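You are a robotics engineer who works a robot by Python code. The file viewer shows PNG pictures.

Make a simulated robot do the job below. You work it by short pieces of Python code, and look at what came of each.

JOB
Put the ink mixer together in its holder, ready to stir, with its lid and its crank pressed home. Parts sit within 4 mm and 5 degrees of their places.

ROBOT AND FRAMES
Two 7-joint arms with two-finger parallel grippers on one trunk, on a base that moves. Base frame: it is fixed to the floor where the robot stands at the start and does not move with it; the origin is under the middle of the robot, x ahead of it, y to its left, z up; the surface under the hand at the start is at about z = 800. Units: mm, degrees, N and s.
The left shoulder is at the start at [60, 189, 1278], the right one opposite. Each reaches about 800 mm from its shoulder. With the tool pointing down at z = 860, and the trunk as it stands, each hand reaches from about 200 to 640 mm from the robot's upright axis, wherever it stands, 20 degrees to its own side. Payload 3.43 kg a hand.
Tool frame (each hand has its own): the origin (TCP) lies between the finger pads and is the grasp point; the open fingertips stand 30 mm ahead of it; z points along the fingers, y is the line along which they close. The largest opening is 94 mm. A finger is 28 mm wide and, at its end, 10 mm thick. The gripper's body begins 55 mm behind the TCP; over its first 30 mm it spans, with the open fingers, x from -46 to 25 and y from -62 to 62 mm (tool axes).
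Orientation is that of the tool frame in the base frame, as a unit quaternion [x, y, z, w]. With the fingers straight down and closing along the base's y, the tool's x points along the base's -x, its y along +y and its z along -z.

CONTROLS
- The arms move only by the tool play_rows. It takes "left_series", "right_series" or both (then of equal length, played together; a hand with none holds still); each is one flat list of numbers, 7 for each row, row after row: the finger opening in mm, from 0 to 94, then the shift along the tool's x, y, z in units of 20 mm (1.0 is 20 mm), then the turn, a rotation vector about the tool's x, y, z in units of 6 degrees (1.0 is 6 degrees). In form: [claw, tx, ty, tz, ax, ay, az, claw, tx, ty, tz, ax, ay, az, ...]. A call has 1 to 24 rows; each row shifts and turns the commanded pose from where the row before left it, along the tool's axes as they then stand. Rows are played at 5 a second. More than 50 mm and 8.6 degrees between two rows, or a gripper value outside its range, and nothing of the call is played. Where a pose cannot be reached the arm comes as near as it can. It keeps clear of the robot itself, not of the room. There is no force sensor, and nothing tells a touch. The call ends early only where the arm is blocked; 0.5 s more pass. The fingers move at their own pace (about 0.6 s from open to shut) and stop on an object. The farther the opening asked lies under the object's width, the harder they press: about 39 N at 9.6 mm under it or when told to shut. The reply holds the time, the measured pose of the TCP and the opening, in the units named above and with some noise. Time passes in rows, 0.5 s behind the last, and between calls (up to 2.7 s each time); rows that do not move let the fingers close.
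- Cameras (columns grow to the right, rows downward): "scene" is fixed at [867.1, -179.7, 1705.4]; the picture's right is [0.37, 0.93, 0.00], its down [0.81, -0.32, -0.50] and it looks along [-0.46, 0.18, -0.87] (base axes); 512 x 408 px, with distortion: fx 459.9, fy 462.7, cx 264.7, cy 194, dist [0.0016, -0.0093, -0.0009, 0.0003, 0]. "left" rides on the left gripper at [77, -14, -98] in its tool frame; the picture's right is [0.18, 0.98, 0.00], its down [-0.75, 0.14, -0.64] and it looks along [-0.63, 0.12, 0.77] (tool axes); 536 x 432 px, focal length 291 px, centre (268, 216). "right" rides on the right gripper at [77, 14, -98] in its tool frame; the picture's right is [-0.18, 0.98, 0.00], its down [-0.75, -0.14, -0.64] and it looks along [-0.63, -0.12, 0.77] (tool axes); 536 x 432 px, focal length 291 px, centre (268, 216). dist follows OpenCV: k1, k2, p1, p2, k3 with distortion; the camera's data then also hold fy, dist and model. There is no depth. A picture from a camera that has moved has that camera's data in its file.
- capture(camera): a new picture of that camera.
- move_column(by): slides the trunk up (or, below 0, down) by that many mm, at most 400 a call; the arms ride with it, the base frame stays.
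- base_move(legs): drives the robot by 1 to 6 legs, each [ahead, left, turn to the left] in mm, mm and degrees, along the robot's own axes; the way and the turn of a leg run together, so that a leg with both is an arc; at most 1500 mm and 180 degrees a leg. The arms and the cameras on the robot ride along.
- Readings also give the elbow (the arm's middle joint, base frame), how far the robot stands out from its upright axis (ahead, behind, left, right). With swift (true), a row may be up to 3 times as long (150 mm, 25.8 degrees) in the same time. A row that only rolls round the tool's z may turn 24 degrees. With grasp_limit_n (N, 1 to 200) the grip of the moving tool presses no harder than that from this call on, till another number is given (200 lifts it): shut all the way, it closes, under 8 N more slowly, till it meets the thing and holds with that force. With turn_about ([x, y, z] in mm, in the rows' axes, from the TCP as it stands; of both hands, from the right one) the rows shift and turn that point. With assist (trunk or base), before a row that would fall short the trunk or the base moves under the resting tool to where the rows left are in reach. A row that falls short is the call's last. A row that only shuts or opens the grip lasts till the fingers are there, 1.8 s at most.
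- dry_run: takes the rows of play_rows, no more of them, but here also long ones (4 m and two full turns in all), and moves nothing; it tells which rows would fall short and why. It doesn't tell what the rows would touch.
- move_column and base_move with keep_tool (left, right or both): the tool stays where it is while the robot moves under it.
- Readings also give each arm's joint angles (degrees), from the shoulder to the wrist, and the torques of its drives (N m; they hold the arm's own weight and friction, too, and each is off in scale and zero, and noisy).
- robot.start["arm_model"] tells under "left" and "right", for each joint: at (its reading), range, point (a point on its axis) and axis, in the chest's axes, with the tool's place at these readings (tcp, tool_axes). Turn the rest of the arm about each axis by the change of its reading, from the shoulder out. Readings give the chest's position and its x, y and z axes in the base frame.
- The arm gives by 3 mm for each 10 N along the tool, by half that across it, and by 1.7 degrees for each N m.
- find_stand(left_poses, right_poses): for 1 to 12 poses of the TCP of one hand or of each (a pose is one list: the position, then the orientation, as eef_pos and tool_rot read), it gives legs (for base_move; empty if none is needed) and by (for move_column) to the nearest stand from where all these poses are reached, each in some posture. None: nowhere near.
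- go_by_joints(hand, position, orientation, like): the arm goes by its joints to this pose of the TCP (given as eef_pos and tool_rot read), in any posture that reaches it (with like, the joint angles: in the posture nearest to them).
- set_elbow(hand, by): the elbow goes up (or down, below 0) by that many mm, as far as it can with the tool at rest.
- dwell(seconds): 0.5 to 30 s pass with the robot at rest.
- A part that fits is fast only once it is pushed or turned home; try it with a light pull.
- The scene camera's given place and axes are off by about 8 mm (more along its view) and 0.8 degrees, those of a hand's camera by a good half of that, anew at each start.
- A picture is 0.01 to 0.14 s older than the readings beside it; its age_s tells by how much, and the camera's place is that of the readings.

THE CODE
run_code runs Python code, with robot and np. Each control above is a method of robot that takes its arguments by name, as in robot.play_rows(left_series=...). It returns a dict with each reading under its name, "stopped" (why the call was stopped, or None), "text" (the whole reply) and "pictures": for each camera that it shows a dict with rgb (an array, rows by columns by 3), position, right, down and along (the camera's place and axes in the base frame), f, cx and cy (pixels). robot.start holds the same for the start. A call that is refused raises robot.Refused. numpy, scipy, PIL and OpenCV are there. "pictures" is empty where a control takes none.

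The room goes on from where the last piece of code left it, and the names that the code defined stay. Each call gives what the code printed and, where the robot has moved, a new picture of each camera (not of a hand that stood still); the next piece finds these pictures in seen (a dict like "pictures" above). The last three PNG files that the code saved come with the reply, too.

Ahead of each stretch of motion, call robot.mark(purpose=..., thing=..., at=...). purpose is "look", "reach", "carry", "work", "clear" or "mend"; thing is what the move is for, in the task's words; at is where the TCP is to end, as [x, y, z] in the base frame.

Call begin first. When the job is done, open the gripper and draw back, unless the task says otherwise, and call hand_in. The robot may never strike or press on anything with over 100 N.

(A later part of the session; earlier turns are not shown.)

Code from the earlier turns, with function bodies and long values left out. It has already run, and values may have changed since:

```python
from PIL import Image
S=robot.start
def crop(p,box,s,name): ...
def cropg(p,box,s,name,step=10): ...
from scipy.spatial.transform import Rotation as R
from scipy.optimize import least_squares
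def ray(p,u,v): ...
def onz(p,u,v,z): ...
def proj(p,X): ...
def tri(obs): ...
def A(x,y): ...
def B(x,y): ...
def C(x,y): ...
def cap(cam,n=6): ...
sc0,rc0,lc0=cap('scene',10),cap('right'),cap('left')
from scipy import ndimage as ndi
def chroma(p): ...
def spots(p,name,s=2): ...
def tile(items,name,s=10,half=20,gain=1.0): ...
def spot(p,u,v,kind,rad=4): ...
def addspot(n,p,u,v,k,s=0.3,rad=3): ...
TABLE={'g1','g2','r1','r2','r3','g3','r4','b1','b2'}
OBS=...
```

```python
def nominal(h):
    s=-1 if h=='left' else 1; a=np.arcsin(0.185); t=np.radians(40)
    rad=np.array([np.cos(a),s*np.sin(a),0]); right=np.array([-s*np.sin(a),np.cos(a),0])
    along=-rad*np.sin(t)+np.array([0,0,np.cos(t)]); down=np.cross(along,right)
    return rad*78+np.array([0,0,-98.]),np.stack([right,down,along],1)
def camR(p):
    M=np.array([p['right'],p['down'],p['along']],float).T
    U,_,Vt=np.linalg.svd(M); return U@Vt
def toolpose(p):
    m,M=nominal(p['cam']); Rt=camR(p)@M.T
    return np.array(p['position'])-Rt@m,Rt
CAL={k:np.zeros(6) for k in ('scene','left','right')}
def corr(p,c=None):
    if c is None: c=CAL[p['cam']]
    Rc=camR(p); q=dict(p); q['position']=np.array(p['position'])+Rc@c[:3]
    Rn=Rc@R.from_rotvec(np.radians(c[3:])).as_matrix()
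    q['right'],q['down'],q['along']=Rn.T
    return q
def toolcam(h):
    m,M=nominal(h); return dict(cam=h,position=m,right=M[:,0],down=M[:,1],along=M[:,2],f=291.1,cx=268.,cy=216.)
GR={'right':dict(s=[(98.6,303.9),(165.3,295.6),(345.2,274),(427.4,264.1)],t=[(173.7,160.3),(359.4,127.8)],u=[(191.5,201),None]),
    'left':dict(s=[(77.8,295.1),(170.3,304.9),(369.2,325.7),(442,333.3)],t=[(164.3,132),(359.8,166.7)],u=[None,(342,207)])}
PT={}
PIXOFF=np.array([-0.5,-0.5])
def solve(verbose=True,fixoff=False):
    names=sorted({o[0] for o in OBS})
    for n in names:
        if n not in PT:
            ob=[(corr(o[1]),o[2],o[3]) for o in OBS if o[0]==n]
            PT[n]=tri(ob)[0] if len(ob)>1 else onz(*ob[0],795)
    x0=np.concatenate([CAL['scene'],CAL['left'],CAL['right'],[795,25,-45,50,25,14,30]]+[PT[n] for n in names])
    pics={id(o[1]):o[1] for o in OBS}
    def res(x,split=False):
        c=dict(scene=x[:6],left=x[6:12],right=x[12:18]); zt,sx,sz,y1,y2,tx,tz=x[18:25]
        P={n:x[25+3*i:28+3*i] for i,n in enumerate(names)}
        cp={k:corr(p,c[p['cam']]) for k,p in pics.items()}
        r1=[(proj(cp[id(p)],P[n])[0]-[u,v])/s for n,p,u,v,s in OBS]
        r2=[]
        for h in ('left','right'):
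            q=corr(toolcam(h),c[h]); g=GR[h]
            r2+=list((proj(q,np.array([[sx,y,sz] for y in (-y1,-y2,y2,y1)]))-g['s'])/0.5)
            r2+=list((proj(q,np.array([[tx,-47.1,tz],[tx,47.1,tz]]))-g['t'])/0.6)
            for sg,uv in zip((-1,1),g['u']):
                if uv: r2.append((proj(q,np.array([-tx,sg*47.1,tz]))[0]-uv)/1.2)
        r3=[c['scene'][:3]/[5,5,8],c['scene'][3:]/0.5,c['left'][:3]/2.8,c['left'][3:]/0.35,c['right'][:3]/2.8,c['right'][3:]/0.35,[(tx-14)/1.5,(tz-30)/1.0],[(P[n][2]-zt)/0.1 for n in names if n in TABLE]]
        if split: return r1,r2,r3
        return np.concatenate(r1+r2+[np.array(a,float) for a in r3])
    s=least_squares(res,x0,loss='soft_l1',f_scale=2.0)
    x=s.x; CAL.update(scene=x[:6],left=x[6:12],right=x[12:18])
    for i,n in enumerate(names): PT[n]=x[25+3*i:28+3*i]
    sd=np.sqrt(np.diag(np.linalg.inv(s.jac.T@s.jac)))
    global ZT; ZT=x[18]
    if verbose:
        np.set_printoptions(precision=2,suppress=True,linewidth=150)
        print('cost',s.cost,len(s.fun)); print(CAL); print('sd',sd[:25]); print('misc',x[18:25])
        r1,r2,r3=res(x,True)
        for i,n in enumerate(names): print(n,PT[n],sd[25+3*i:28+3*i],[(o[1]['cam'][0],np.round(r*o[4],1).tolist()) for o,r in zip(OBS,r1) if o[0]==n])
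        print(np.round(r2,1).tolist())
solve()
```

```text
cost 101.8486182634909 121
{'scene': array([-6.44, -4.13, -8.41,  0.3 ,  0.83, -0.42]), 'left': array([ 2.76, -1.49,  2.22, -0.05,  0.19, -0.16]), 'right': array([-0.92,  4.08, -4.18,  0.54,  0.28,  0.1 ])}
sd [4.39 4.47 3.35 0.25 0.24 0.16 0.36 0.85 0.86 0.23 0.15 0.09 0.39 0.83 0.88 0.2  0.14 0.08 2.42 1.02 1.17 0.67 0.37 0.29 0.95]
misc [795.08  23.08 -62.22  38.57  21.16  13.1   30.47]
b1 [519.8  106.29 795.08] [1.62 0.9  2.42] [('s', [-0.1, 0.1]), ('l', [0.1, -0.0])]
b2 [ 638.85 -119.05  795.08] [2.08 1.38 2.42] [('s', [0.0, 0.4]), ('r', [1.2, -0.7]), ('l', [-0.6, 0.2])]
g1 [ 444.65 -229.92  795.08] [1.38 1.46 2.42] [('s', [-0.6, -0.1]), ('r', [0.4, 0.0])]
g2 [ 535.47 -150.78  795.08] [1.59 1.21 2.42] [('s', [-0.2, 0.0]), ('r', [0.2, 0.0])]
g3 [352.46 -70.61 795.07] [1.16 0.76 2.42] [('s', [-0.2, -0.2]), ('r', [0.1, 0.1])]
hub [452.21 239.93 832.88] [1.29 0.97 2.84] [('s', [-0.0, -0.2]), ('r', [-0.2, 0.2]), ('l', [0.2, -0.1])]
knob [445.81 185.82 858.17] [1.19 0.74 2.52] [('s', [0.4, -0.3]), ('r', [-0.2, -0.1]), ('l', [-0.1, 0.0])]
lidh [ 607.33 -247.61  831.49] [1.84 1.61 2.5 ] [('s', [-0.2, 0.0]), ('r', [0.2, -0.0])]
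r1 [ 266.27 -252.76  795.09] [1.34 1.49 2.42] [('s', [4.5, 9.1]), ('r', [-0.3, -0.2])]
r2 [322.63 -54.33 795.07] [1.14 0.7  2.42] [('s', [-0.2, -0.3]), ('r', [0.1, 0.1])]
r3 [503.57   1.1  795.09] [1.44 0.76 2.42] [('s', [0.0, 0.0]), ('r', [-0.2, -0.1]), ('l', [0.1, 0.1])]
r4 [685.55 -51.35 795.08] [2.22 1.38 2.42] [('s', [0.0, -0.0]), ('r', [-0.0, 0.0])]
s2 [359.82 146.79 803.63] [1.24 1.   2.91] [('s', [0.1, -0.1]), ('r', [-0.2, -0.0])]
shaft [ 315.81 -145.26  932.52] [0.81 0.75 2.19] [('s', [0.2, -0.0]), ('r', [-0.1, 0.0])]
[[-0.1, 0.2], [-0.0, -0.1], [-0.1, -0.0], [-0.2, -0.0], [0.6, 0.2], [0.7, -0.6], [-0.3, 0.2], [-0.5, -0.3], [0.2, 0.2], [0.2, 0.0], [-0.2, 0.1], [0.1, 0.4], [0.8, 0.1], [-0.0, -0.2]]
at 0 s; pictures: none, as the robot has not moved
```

```python
OBS=[o for o in OBS if not(o[0]=='r1' and o[1] is rc0)]; PT.pop('r1')
solve(False); print(CAL,ZT)
def circ(c,r,n=72,a0=0,a1=360):
    t=np.radians(np.linspace(a0,a1,n,endpoint=False)); return np.array(c)+np.stack([r*np.cos(t),r*np.sin(t),0*t],1)
def overlay(p,curves,box,s,name,gain=1.0,step=10,c=True):
    from PIL import ImageDraw
    q=dict(p); q['rgb']=(np.asarray(p['rgb'],float)*gain).clip(0,255)
    cropg(q,box,s,name,step); im=Image.open(name); d=ImageDraw.Draw(im)
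    pc=corr(p) if c else p
    for k,X in enumerate(curves):
        col=[(0,255,0),(255,0,0),(0,255,255),(255,0,255),(255,255,0)][k%5]
        uv=proj(pc,X) if np.shape(np.atleast_2d(X))[1]==3 else np.atleast_2d(X)
        for u,v in uv:
            x=(u-box[0]+.5)*s;y=(v-box[1]+.5)*s; d.ellipse([x-1,y-1,x+1,y+1],fill=col)
    im.save(name)
def edges(p,c,r,mode='grad',w=3,n=72,a0=0,a1=360,sign=0,pc=None):
    pc=pc or corr(p); X=circ(c,r,n,a0,a1); uv=proj(pc,X)
    t=np.radians(np.linspace(a0,a1,n,endpoint=False))
    tg=proj(pc,X+0.1*np.stack([-np.sin(t),np.cos(t),0*t],1))-uv; ou=proj(pc,X+0.1*np.stack([np.cos(t),np.sin(t),0*t],1))-uv
    im=np.asarray(p['rgb'],float); out=[]
    ss=np.arange(-w-1,w+1.01,0.125)
    for (u,v),g,o in zip(uv,tg,ou):
        g=g/np.linalg.norm(g); nn=np.array([g[1],-g[0]]); nn*=np.sign(nn@o)
        if not(w+2<u<im.shape[1]-w-3 and w+2<v<im.shape[0]-w-3): continue
        pr=np.mean([np.stack([ndi.map_coordinates(im[...,k],[v+ss*nn[1]+e*g[1],u+ss*nn[0]+e*g[0]],order=1) for k in range(3)],1) for e in(-0.7,0,0.7)],0)
        if mode=='grad':
            dd=ndi.gaussian_filter1d(pr,4,axis=0,order=1)*8
            m=np.linalg.norm(dd,axis=1) if sign==0 else sign*dd.sum(1)/1.73
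        elif mode=='ridge': m=ndi.gaussian_filter1d(pr[:,1]+pr[:,2],4)
        m=m[8:-8]; i=m.argmax()
        if 0<i<len(m)-1 and m[i]>3: out.append(np.array([u,v])+nn*ss[8+i])
    return np.array(out).reshape(-1,2)
def cres(pc,E,c,r):
    # px distance of edge points from a level circle
    out=[]
    P=np.array([onz(pc,u,v,c[2]) for u,v in E]); d=P[:,:2]-c[:2]; t=np.arctan2(d[:,1],d[:,0])
    X=np.array(c)+np.stack([r*np.cos(t),r*np.sin(t),0*t],1); uv=proj(pc,X)
    tg=proj(pc,X+0.1*np.stack([-np.sin(t),np.cos(t),0*t],1))-uv; tg/=np.linalg.norm(tg,axis=1)[:,None]
    return (E-uv)[:,0]*tg[:,1]-(E-uv)[:,1]*tg[:,0]
def fitc(views,c,r,fixz=False,fixr=False,it=3,w=3):
    c=np.array(c,float)
    for k in range(it):
        Es=[edges(p,c,r,w=(w if k<it-1 else min(w,2)),**kw) for p,kw in views]; pcs=[kw.get('pc') or corr(p) for p,kw in views]
        c0,r0=c.copy(),r
        f=lambda x: np.concatenate([cres(pc,E,x[:3],x[3]) for pc,E in zip(pcs,Es) if len(E)]+[[100*fixz*(x[2]-c0[2]),100*fixr*(x[3]-r0)]])
        s=least_squares(f,[*c,r],loss='cauchy',f_scale=0.4); c,r=s.x[:3],s.x[3]
    print('circle',c.round(2),round(r,2),'n',[len(E) for E in Es],'med',np.median(np.abs(s.fun)).round(2))
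    return c,r,Es
c,r,Es=fitc([(sc0,dict(mode='ridge')),(lc0,dict(mode='ridge')),(rc0,dict(mode='ridge'))],tri([(corr(sc0),*A(738,843)),(corr(lc0),*C(268,875))])[0],39)
cupc,cupr=c,r
overlay(lc0,[circ(c,r),Es[1],circ([c[0],c[1],ZT],r+1)],(190,120,300,235),8,'a.png')
h=onz(corr(sc0),*A(315,222),825);print(h)
hc,hr,Es=fitc([(sc0,dict(sign=1,a0=90,a1=290)),(rc0,dict(sign=1))],h,42)
overlay(sc0,[circ(hc,hr),Es[0],circ(hc,hr+8)],(280,110,370,185),10,'b.png',1.6)
overlay(rc0,[circ(hc,hr),Es[1],circ(hc,hr+8)],(440,0,536,60),10,'c.png',1.6)
```

```text
{'scene': array([  2.52,  -3.7 , -11.64,   0.38,   0.34,  -0.22]), 'left': array([ 2.99, -1.83,  2.09, -0.2 ,  0.1 , -0.18]), 'right': array([-1.11,  3.72, -4.27,  0.41,  0.33,  0.13])} 796.6536120637289
circle [591.07 197.48 891.79] 41.4 n [69, 71, 57] med 0.31
[309.14 208.11 825.  ]
circle [308.81 207.9  821.52] 45.74 n [72, 10] med 0.38
at 0 s; pictures: a.png, b.png, c.png
```

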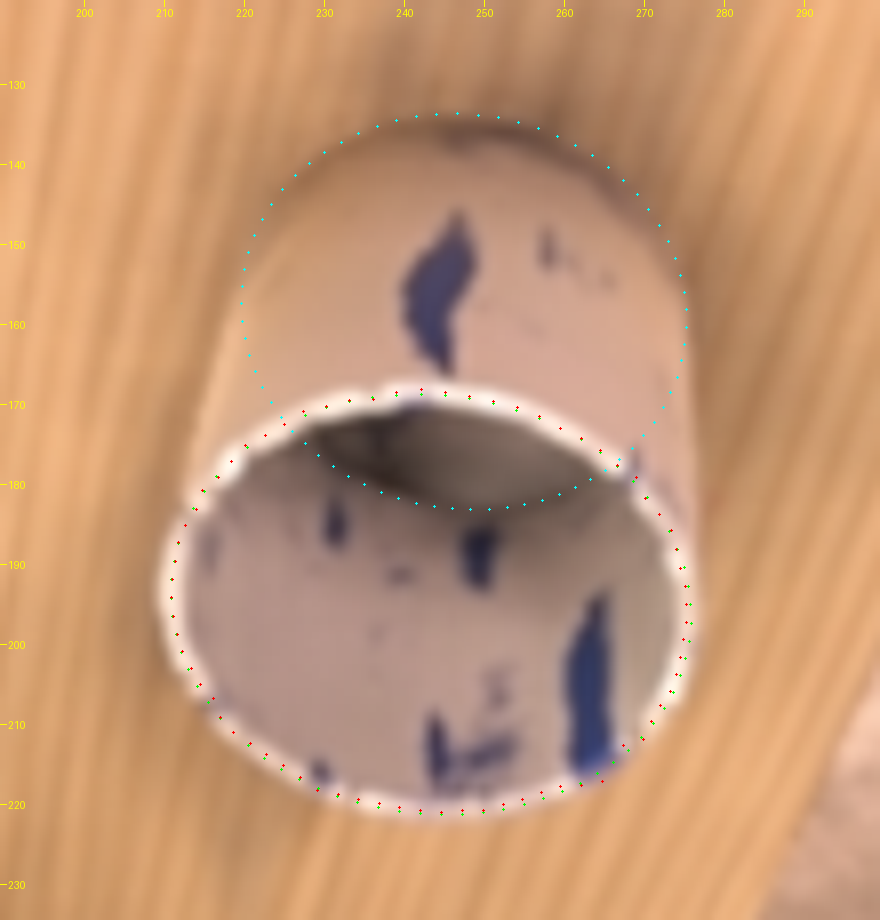

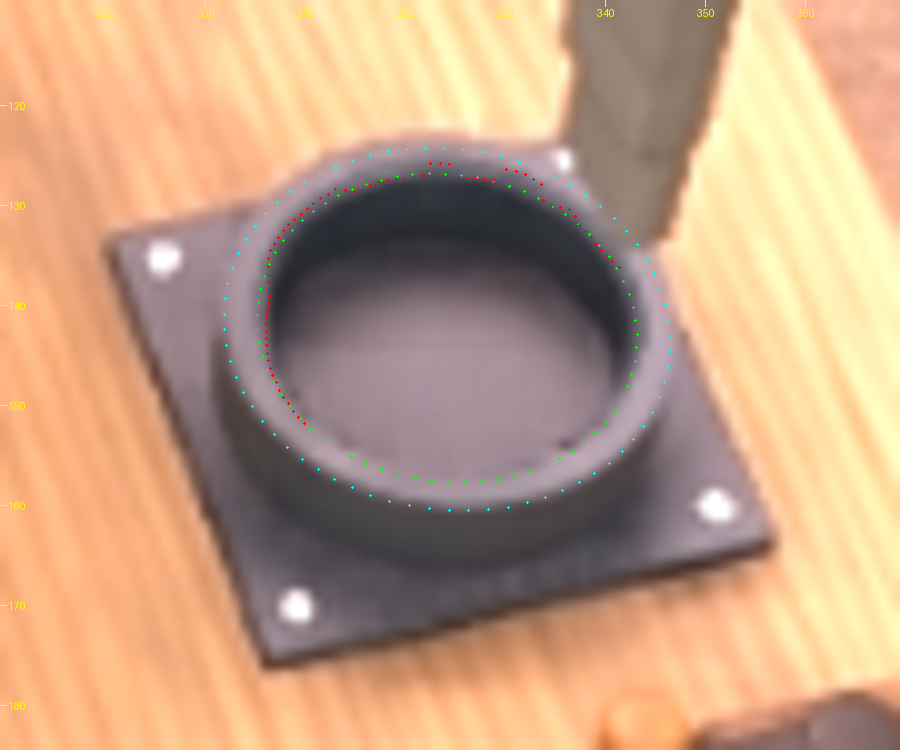

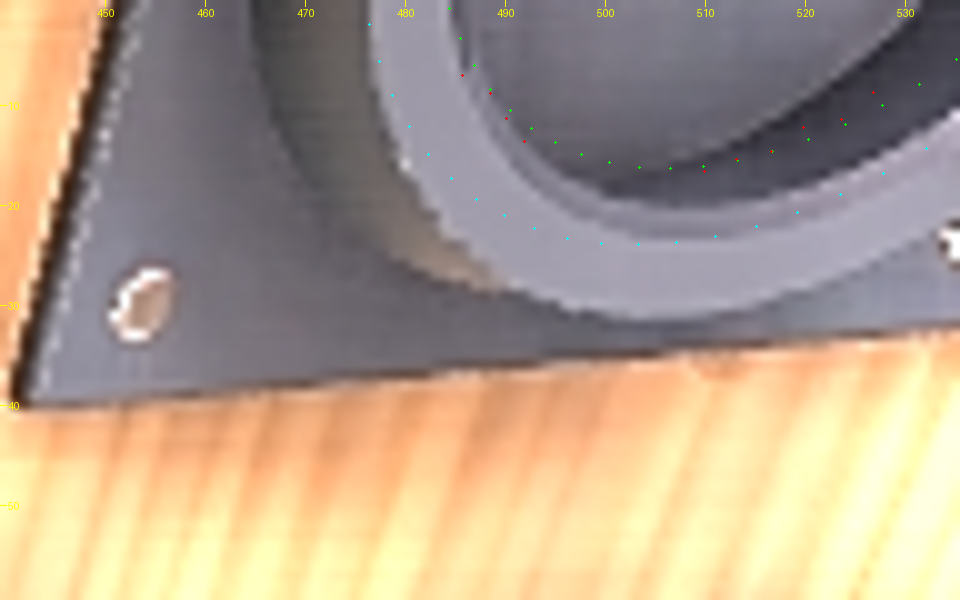

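```python
hc,hr,Es=fitc([(sc0,dict(sign=-1,a0=-110,a1=60)),(sc0,dict(sign=1,a0=160,a1=250)),(rc0,dict(sign=-1,a0=-90,a1=30))],[312,206,828],55,w=4)
overlay(sc0,[circ(hc,hr),Es[0],Es[1],circ(hc,hr-11)],(280,110,370,185),10,'b.png',1.6)
overlay(rc0,[circ(hc,hr),Es[2],circ(hc,hr-11)],(440,0,536,60),10,'c.png',1.6)
sp=[onz(corr(sc0),*uv,PT['s2'][2]) for uv in (A(114,181),A(208,426),A(501,354),A(394,113))]; print(np.round(sp,1),(sp[0]+sp[2])/2)
lc_,lr,Es=fitc([(sc0,dict(a0=120,a1=330)),(rc0,dict(a0=-90,a1=90)),(rc0,dict(a0=120,a1=240,sign=-1))],[*PT['lidh'][:2],812],44,w=2)
overlay(rc0,[circ(lc_,lr),Es[1],Es[2],circ([*lc_[:2],ZT],lr-4),circ(PT['lidh'],14)],(180,180,260,250),12,'a.png')
print(PT)
```

```text
circle [318.89 203.67 832.17] 49.79 n [72, 60, 59] med 0.34
[[254.5 158.1 805.4]
 [360.2 146.3 805.4]
 [370.6 251.9 805.4]
 [263.7 263.8 805.4]] [312.55 204.99 805.39]
circle [ 607.46 -247.28  811.19] 46.69 n [72, 72, 72] med 0.13
{'b1': array([520.06, 106.19, 796.65]), 'b2': array([ 639.01, -119.  ,  796.65]), 'g1': array([ 444.65, -229.65,  796.65]), 'g2': array([ 535.54, -150.64,  796.65]), 'g3': array([352.68, -70.57, 796.65]), 'hub': array([452.63, 239.67, 833.94]), 'knob': array([446.16, 185.7 , 859.13]), 'lidh': array([ 607.59, -247.48,  832.5 ]), 'r2': array([322.95, -54.34, 796.66]), 'r3': array([503.76,   1.23, 796.66]), 'r4': array([685.99, -51.23, 796.65]), 's2': array([360.19, 146.36, 805.39]), 'shaft': array([ 315.76, -144.64,  935.23]), 'r1': array([ 236.68, -257.52,  796.65])}
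at 0 s; pictures: b.png, c.png, a.png
```

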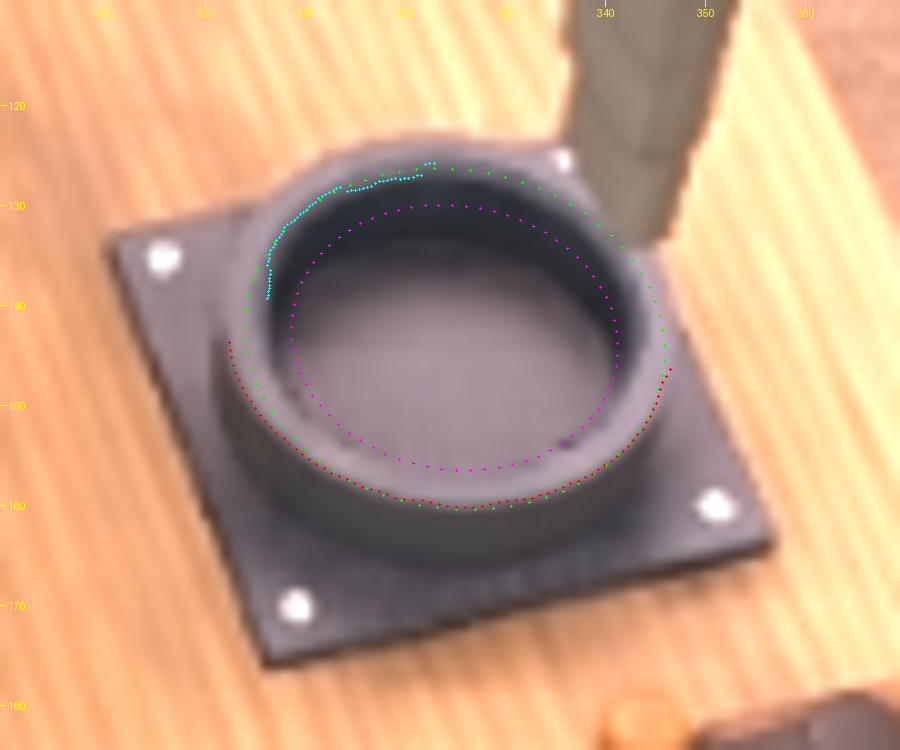

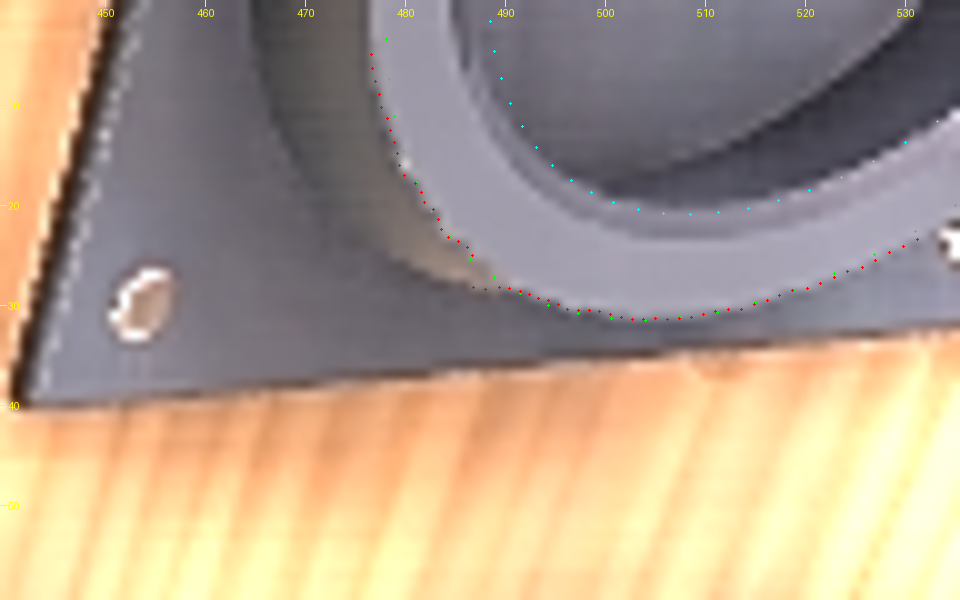

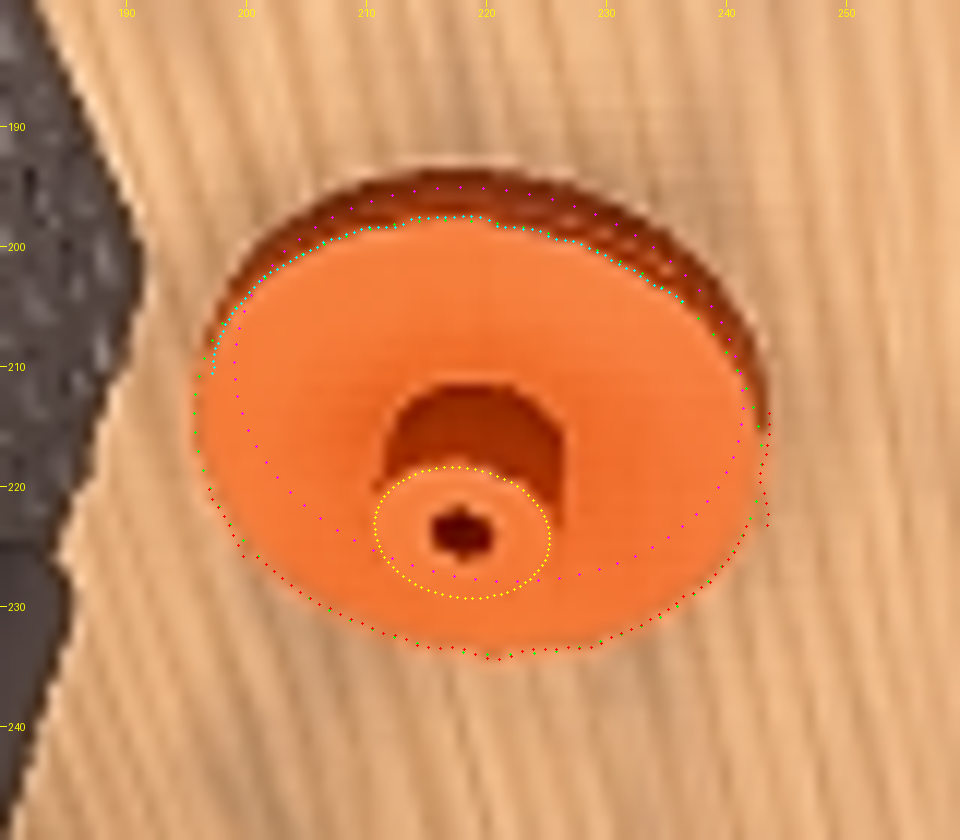

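```python
def down(yaw): return R.from_euler('z',yaw,degrees=True)*R.from_quat([0,1,0,0])
CMD={'left':[toolpose(lc0)[0],R.from_matrix(toolpose(lc0)[1]),94.],'right':[toolpose(rc0)[0],R.from_matrix(toolpose(rc0)[1]),94.]}
print(CMD['left'][0],CMD['right'][0],CMD['left'][1].as_quat()*1000,CMD['right'][1].as_quat()*1000)
def rows_from(h,poses,start=None):
    p,r=(start or CMD[h])[:2]; out=[]
    for q,s,g in poses:
        out+=[float(g),*(r.inv().apply(np.array(q,float)-p)/20),*(np.degrees((r.inv()*s).as_rotvec())/6)]
        p,r=np.array(q,float),s
    return [float(a) for a in out]
for h,ps in (('left',[([591,197.5,940],down(0),94),([591,197.5,872],down(0),94),([591,197.5,960],down(0),94),([312,205,960],down(0),94),([312,205,875],down(0),94),([312,205,960],down(0),94),([400,400,1000],down(-83),94),([453,240,845],down(-83),94),([312,205,980],down(-83),94)]),
             ('right',[([316,-145,980],down(0),94),([316,-145,925],down(0),94),([316,-145,1060],down(0),94),([607,-247,900],down(0),94),([607,-247,842],down(0),94)])):
    print(robot.dry_run(**{h+'_series':rows_from(h,ps)})['text'])
Q=lambda p,y:[*p,*down(y).as_quat().tolist()]
print(robot.find_stand(left_poses=[Q([591,197.5,872],0),Q([312,205,875],0),Q([453,240,845],-83),Q([312,205,1000],-83)],right_poses=[Q([316,-145,925],0),Q([607,-247,842],0),Q([312,205,1060],50),Q([312,205,925],50)])['text'])
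for uv in ((87,131),(343,78),(500,408),(118,408)): print(onz(corr(sc0),*uv,ZT))
```

```text
[ 445.08  198.28 1096.85] [ 337.22 -100.35 1153.48] [  -0.01 1000.     -0.28   -0.91] [   0.01 1000.     -0.12   -0.17]
every row is in reach
every row is in reach
legs: None
by: None
[  44.49 -320.18  796.65]
[118.99 358.24 796.65]
[954.14 259.76 796.65]
[ 694.6  -389.06  796.65]
at 0 s; pictures: scene
```

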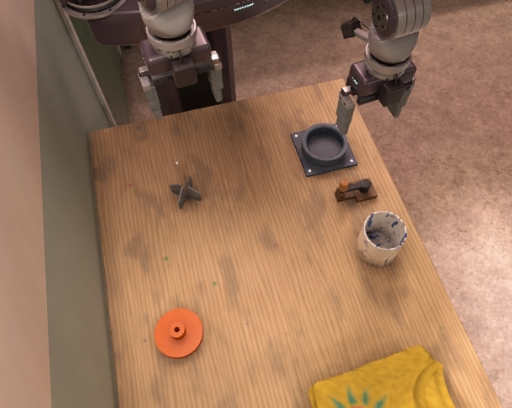

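```python
for yaw in (0,50,90):
  for z in (925,1060):
    print(yaw,z,robot.find_stand(right_poses=[Q([312,205,z],yaw)])['text'].replace('\n',' '))
print(robot.find_stand(right_poses=[Q([607,-247,842],0)])['text'])
print(robot.find_stand(left_poses=[Q([591,197.5,872],0),Q([312,205,875],0),Q([453,240,845],-83),Q([312,205,1000],-83)])['text'])
print(robot.dry_run(right_series=rows_from('right',[([316,-145,1060],down(0),94),([316,0,1060],down(20),94),([312,100,1060],down(40),94),([312,205,1060],down(50),94),([312,205,925],down(50),94)]))['text'])
```

```text
0 925 legs: [[75.0, 0.0, 0.0]] by: 0.0
0 1060 legs: [] by: -100.0
50 925 legs: [[75.0, 0.0, 0.0]] by: 0.0
50 1060 legs: [] by: -100.0
90 925 legs: [[75.0, 0.0, 0.0]] by: 0.0
90 1060 legs: [] by: -100.0
legs: [[75.0, 0.0, 0.0]]
by: -200.0
legs: [[75.0, 0.0, 0.0]]
by: 0.0
right hand would fall short: row 4, 5 (row 4: the arm would meet the other arm; short by 53.0 mm and 5.0 degrees; another posture of the arm reaches the last pose; with assist the robot looks for a place from which the rows are in reach)
at 0 s; pictures: scene
```

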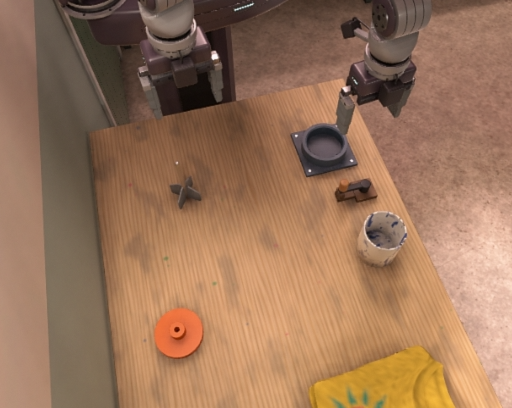

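```python
for park,py in (([420,380,1000],-83),([453,330,1000],-83),([380,420,1000],-60),([480,300,950],-83)):
  for yaw in (20,60):
    L=[(park,down(py),60)]*5
    Rr=[([316,-145,1060],down(0),94),([316,0,1060],down(yaw/2),94),([312,100,1060],down(yaw),94),([312,205,1060],down(yaw),94),([312,205,925],down(yaw),94)]
    print(park,yaw,robot.dry_run(left_series=rows_from('left',L),right_series=rows_from('right',Rr))['text'])
```

```text
[420, 380, 1000] 20 every row is in reach
[420, 380, 1000] 60 every row is in reach
[453, 330, 1000] 20 every row is in reach
[453, 330, 1000] 60 every row is in reach
[380, 420, 1000] 20 every row is in reach
[380, 420, 1000] 60 every row is in reach
[480, 300, 950] 20 every row is in reach
[480, 300, 950] 60 every row is in reach
at 0 s; pictures: scene
```

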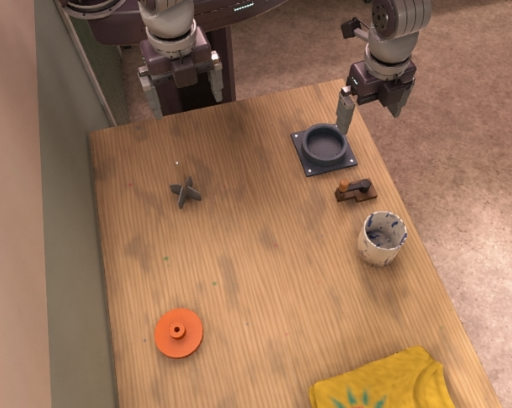

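```python
from scipy.spatial.transform import Slerp
LOG=[]
def path(h,wps,rot=None,grip=None,vmax=40,wmax=7.5,n=None,round_=30,rspan=(0,1),gspan=(0,0.6)):
    p0,r0,g0=CMD[h]; P=[np.array(p0,float)]+[np.array(w,float) for w in wps]
    D=[P[0]]
    for i in range(1,len(P)-1):
        a,b,c=P[i-1],P[i],P[i+1]; la,lb=np.linalg.norm(b-a),np.linalg.norm(c-b)
        s=b+(a-b)/la*min(round_,la*(1 if i==1 else .5)*.99); e=b+(c-b)/lb*min(round_,lb*(1 if i==len(P)-2 else .5)*.99)
        for t in np.linspace(0,1,15): D.append((1-t)**2*s+2*t*(1-t)*b+t*t*e)
    D.append(P[-1]); D=np.array(D); L=np.r_[0,np.cumsum(np.linalg.norm(np.diff(D,axis=0),axis=1)+1e-9)]
    rot=r0 if rot is None else rot; grip=g0 if grip is None else grip
    ang=np.degrees((r0.inv()*rot).magnitude()); sl=Slerp([0,1],R.concatenate([r0,rot]))
    def prof(n):
        k=np.arange(n)+.5; v=np.minimum(1,np.minimum(k,n-k)/2.2); return np.cumsum(v)/v.sum()
    def rp(s): return np.clip((s-rspan[0])/(rspan[1]-rspan[0]),0,1)
    if n is None:
        n=1
        while np.diff(np.r_[0,prof(n)]).max()*L[-1]>vmax or np.diff(np.r_[0,rp(prof(n))]).max()*ang>wmax: n+=1
    out=[]
    for s in prof(n):
        g=g0+(grip-g0)*np.clip((s-gspan[0])/(gspan[1]-gspan[0]),0,1)
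        out.append((np.array([np.interp(s*L[-1],L,D[:,k]) for k in range(3)]),sl(float(rp(s))),g))
    return out
def show(r,hs=('left','right')):
    print('t',r.get('time'),'stopped',r['stopped'],'chest',r.get('chest position'))
    for h in hs:
        e=np.array(r[h+'_eef_pos']); rr=R.from_quat(r[h+'_tool_rot'])
        s=f"{h}: cmd {CMD[h][0].round(1)} read {e} drot {np.degrees((rr*CMD[h][1].inv()).as_rotvec()).round(2)} w {r[h+'_gripper_width']}"
        if h in r['pictures']:
            p=dict(r['pictures'][h]); p['cam']=h; t,Rt=toolpose(p); s+=f" camTCP {t.round(1)} drot {np.degrees((R.from_matrix(Rt)*CMD[h][1].inv()).as_rotvec()).round(2)}"
        print(s); print('   q',r[h+'_joint angles'],'tau',r[h+'_joint torques'])
def play(left=None,right=None,**kw):
    ps={h:list(v) for h,v in (('left',left),('right',right)) if v}
    n=max(len(v) for v in ps.values())
    for v in ps.values(): v+=[v[-1]]*(n-len(v))
    assert n<=24,n
    r=robot.play_rows(**{h+'_series':rows_from(h,v) for h,v in ps.items()},**kw)
    for h,v in ps.items(): CMD[h]=[np.array(v[-1][0],float),v[-1][1],v[-1][2]]
    LOG.append(r); show(r,ps.keys())
    if r['stopped']: print(r['text'])
    return r
def grip(h,g,n=1): return [(CMD[h][0],CMD[h][1],g)]*n
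robot.mark(purpose='reach',thing='mixer cup',at=[591,197.5,872])
r=robot.move_column(by=-80); print(r['text'])
for h in CMD: CMD[h][0]=CMD[h][0]+[0,0,-80]
lc1=cap('left'); rc1=cap('right'); print(toolpose(lc1)[0],toolpose(rc1)[0])
r=play(left=path('left',[[575,197.5,985],[591,197.5,945]],down(0),round_=60))
lc2=cap('left'); sc2=cap('scene')
print(r['text'])
```

```text
time: 1.5
left_eef_pos: [443.1, 198.9, 1019.8]
left_tool_rot: [0.0, 1.0, 0.001, -0.001]
left_gripper_width: 94.2
left_joint angles: [1.4, 24.6, 20.3, 101.2, 0.0, 33.9, -1.4]
left_joint torques: [0.46, -11.07, -8.58, -4.28, 0.05, -0.06, -0.03]
left_elbow: [264.6, 192.9, 1431.5]
right_eef_pos: [335.5, -100.6, 1072.7]
right_tool_rot: [0.0, 1.0, 0.0, -0.001]
right_gripper_width: 94.2
right_joint angles: [-17.9, 7.0, 16.0, 124.5, 0.0, 32.6, 17.8]
right_joint torques: [-0.25, -7.4, -6.23, -3.93, 0.01, -0.08, -0.02]
right_elbow: [167.9, -154.8, 1488.3]
trunk travel left (down, up): [-770.0, 220.0]
robot x, y, heading: [0.6, 0.5, -0.0]
stands out: [490.0, 230.0, 260.0, 271.0]
chest position: [1.6, -0.4, 1198.6]
chest axes: [[1.0, 0.0, -0.0011], [0.0, 1.0, -0.0002], [0.0011, 0.0002, 1.0]]
[ 444.36  198.78 1019.02] [ 335.09 -101.45 1073.07]
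t 4.1 stopped None chest [2.3, 1.1, 1197.6]
left: cmd [591.  197.5 945. ] read [588.8 197.  946.6] drot [0.11 0.11 0.  ] w 94.2
   q [0.9, 60.0, 9.0, 61.2, 0.0, 49.8, -1.0] tau [-0.65, -17.24, -10.4, -4.32, 0.05, -0.05, 0.02]
time: 4.1
left_eef_pos: [588.8, 197.0, 946.6]
left_tool_rot: [0.0, 1.0, 0.001, -0.001]
left_gripper_width: 94.2
left_joint angles: [0.9, 60.0, 9.0, 61.2, 0.0, 49.8, -1.0]
left_joint torques: [-0.65, -17.24, -10.4, -4.32, 0.05, -0.05, 0.02]
left_elbow: [359.7, 194.1, 1302.3]
right_eef_pos: [335.7, -100.5, 1072.4]
right_tool_rot: [0.0, 1.0, 0.0, -0.001]
right_gripper_width: 94.2
right_joint angles: [-17.9, 6.9, 16.0, 124.6, 0.0, 32.5, 17.9]
right_joint torques: [-0.26, -7.6, -6.42, -3.62, 0.03, 0.02, -0.01]
right_elbow: [166.0, -153.0, 1487.8]
left joints allow a turn about the tool's z of: [170.0, -170.0]
trunk travel left (down, up): [-770.0, 220.0]
robot x, y, heading: [0.6, 0.5, -0.0]
stands out: [635.0, 230.0, 260.0, 271.0]
chest position: [2.3, 1.1, 1197.6]
chest axes: [[1.0, 0.0, -0.0019], [0.0, 1.0, -0.0002], [0.0019, 0.0002, 1.0]]
at 4 s; pictures: scene, right, left
```

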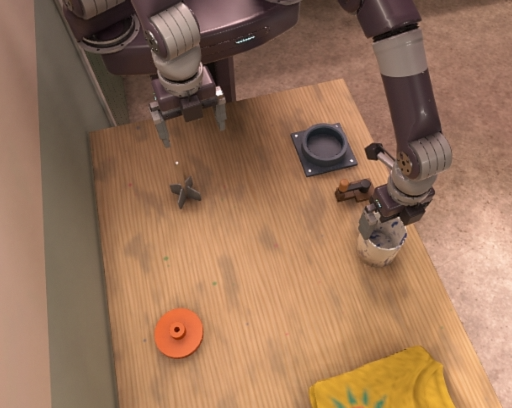

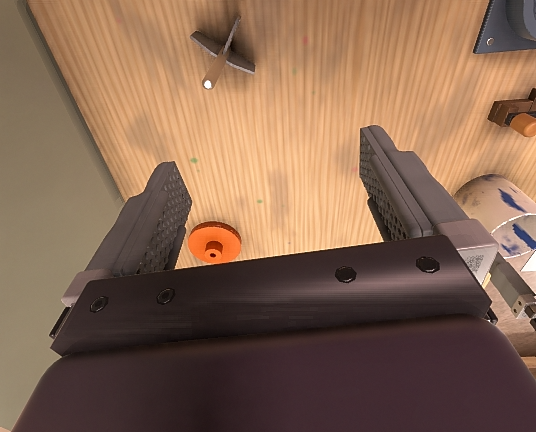

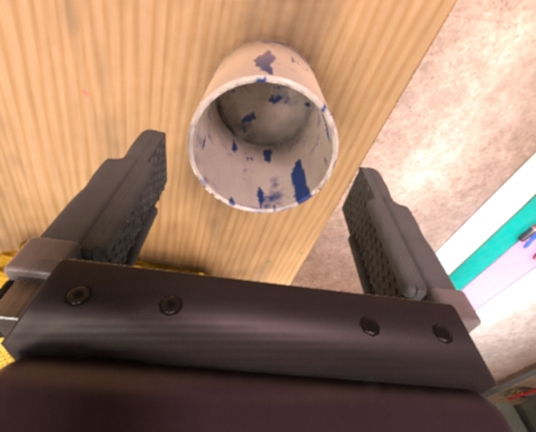

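```python
def repose(p,r):
    # blend the picture's own pose with the reading of the TCP
    h=p['cam']; 
    if 'raw' not in p: p['raw']=toolpose(p)
    t,Rt=p['raw']; Rr=R.from_quat(r[h+'_tool_rot']); Rm=R.from_matrix(Rt)
    Rm=R.from_rotvec(0.5*(Rr*Rm.inv()).as_rotvec())*Rm
    t2=0.25*t+0.75*np.array(r[h+'_eef_pos']); m,M=nominal(h)
    p['position']=t2+Rm.apply(m); p['right'],p['down'],p['along']=(Rm.as_matrix()@M).T
    p['tcp']=t2;p['rot']=Rm
    print(h,'cam-read',(t-r[h+'_eef_pos']).round(1),np.degrees((R.from_matrix(Rt)*Rr.inv()).as_rotvec()).round(2))
    return p
repose(lc0,S);repose(rc0,S)
repose(lc1,{'left_eef_pos':[443.1,198.9,1019.8],'left_tool_rot':[0,1,.001,-.001]});repose(rc1,{'right_eef_pos':[335.6,-100.55,1072.55],'right_tool_rot':[0,1,0,-.001]});repose(lc2,r)
CMD['left'][0]=CMD['left'][0]+[-2.0,0.3,1.8]; CMD['right'][0]=np.array([335.8,-100.2,1072.8])
KIND={'g1':'g','g2':'g','g3':'g','r1':'r','r2':'r','r3':'r','r4':'r','b1':'b','b2':'b'}
def autospots(p,names):
    for n in names:
        u,v=proj(corr(p),PT[n])[0]
        print(n,np.round([u,v],1),addspot(n,p,u,v,KIND[n],0.3 if n[0]!='b' else 0.6,4))
for nm,p in (('lc1',lc1),('rc1',rc1),('lc2',lc2)):
    print(nm,{n:proj(corr(p),PT[n])[0].round(0).tolist() for n in PT})
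spots(lc1,'a.png');spots(rc1,'b.png');spots(lc2,'c.png')
```

```text
left cam-read [ 1.8 -0.9 -1.6] [-0.15 -0.01  0.  ]
right cam-read [ 1.3 -1.3  0.6] [-0.01 -0.09 -0.  ]
left cam-read [ 1.3 -0.1 -0.8] [-0.14 -0.06 -0.01]
right cam-read [-0.5 -0.9  0.5] [0.06 0.05 0.06]
left cam-read [ 0.1  1.2 -0.2] [-0.19  0.06 -0.07]
lc1 {'b1': [172.0, 127.0], 'b2': [-3.0, 182.0], 'g1': [-242.0, -32.0], 'g2': [-74.0, 97.0], 'g3': [-91.0, -145.0], 'hub': [305.0, 101.0], 'knob': [248.0, 92.0], 'lidh': [-168.0, 158.0], 'r2': [-90.0, -209.0], 'r3': [71.0, 94.0], 'r4': [62.0, 216.0], 's2': [218.0, -52.0], 'shaft': [-1148.0, -686.0], 'r1': [-852.0, -779.0]}
rc1 {'b1': [426.0, 168.0], 'b2': [288.0, 244.0], 'g1': [194.0, 161.0], 'g2': [260.0, 202.0], 'g3': [294.0, 72.0], 'hub': [564.0, 118.0], 'knob': [532.0, 129.0], 'lidh': [212.0, 256.0], 'r2': [305.0, 41.0], 'r3': [354.0, 170.0], 'r4': [326.0, 256.0], 's2': [489.0, 43.0], 'shaft': [208.0, 86.0], 'r1': [99.0, -12.0]}
lc2 {'b1': [141.0, -43.0], 'b2': [-139.0, 83.0], 'g1': [-943.0, -605.0], 'g2': [-334.0, -122.0], 'g3': [-882.0, -1412.0], 'hub': [413.0, -171.0], 'knob': [304.0, -278.0], 'lidh': [-499.0, -0.0], 'r2': [-1214.0, -2257.0], 'r3': [-58.0, -130.0], 'r4': [-19.0, 150.0], 's2': [231.0, -767.0], 'shaft': [1287.0, 1150.0], 'r1': [3079.0, 3354.0]}
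at 4 s; pictures: a.png, b.png, c.png
```

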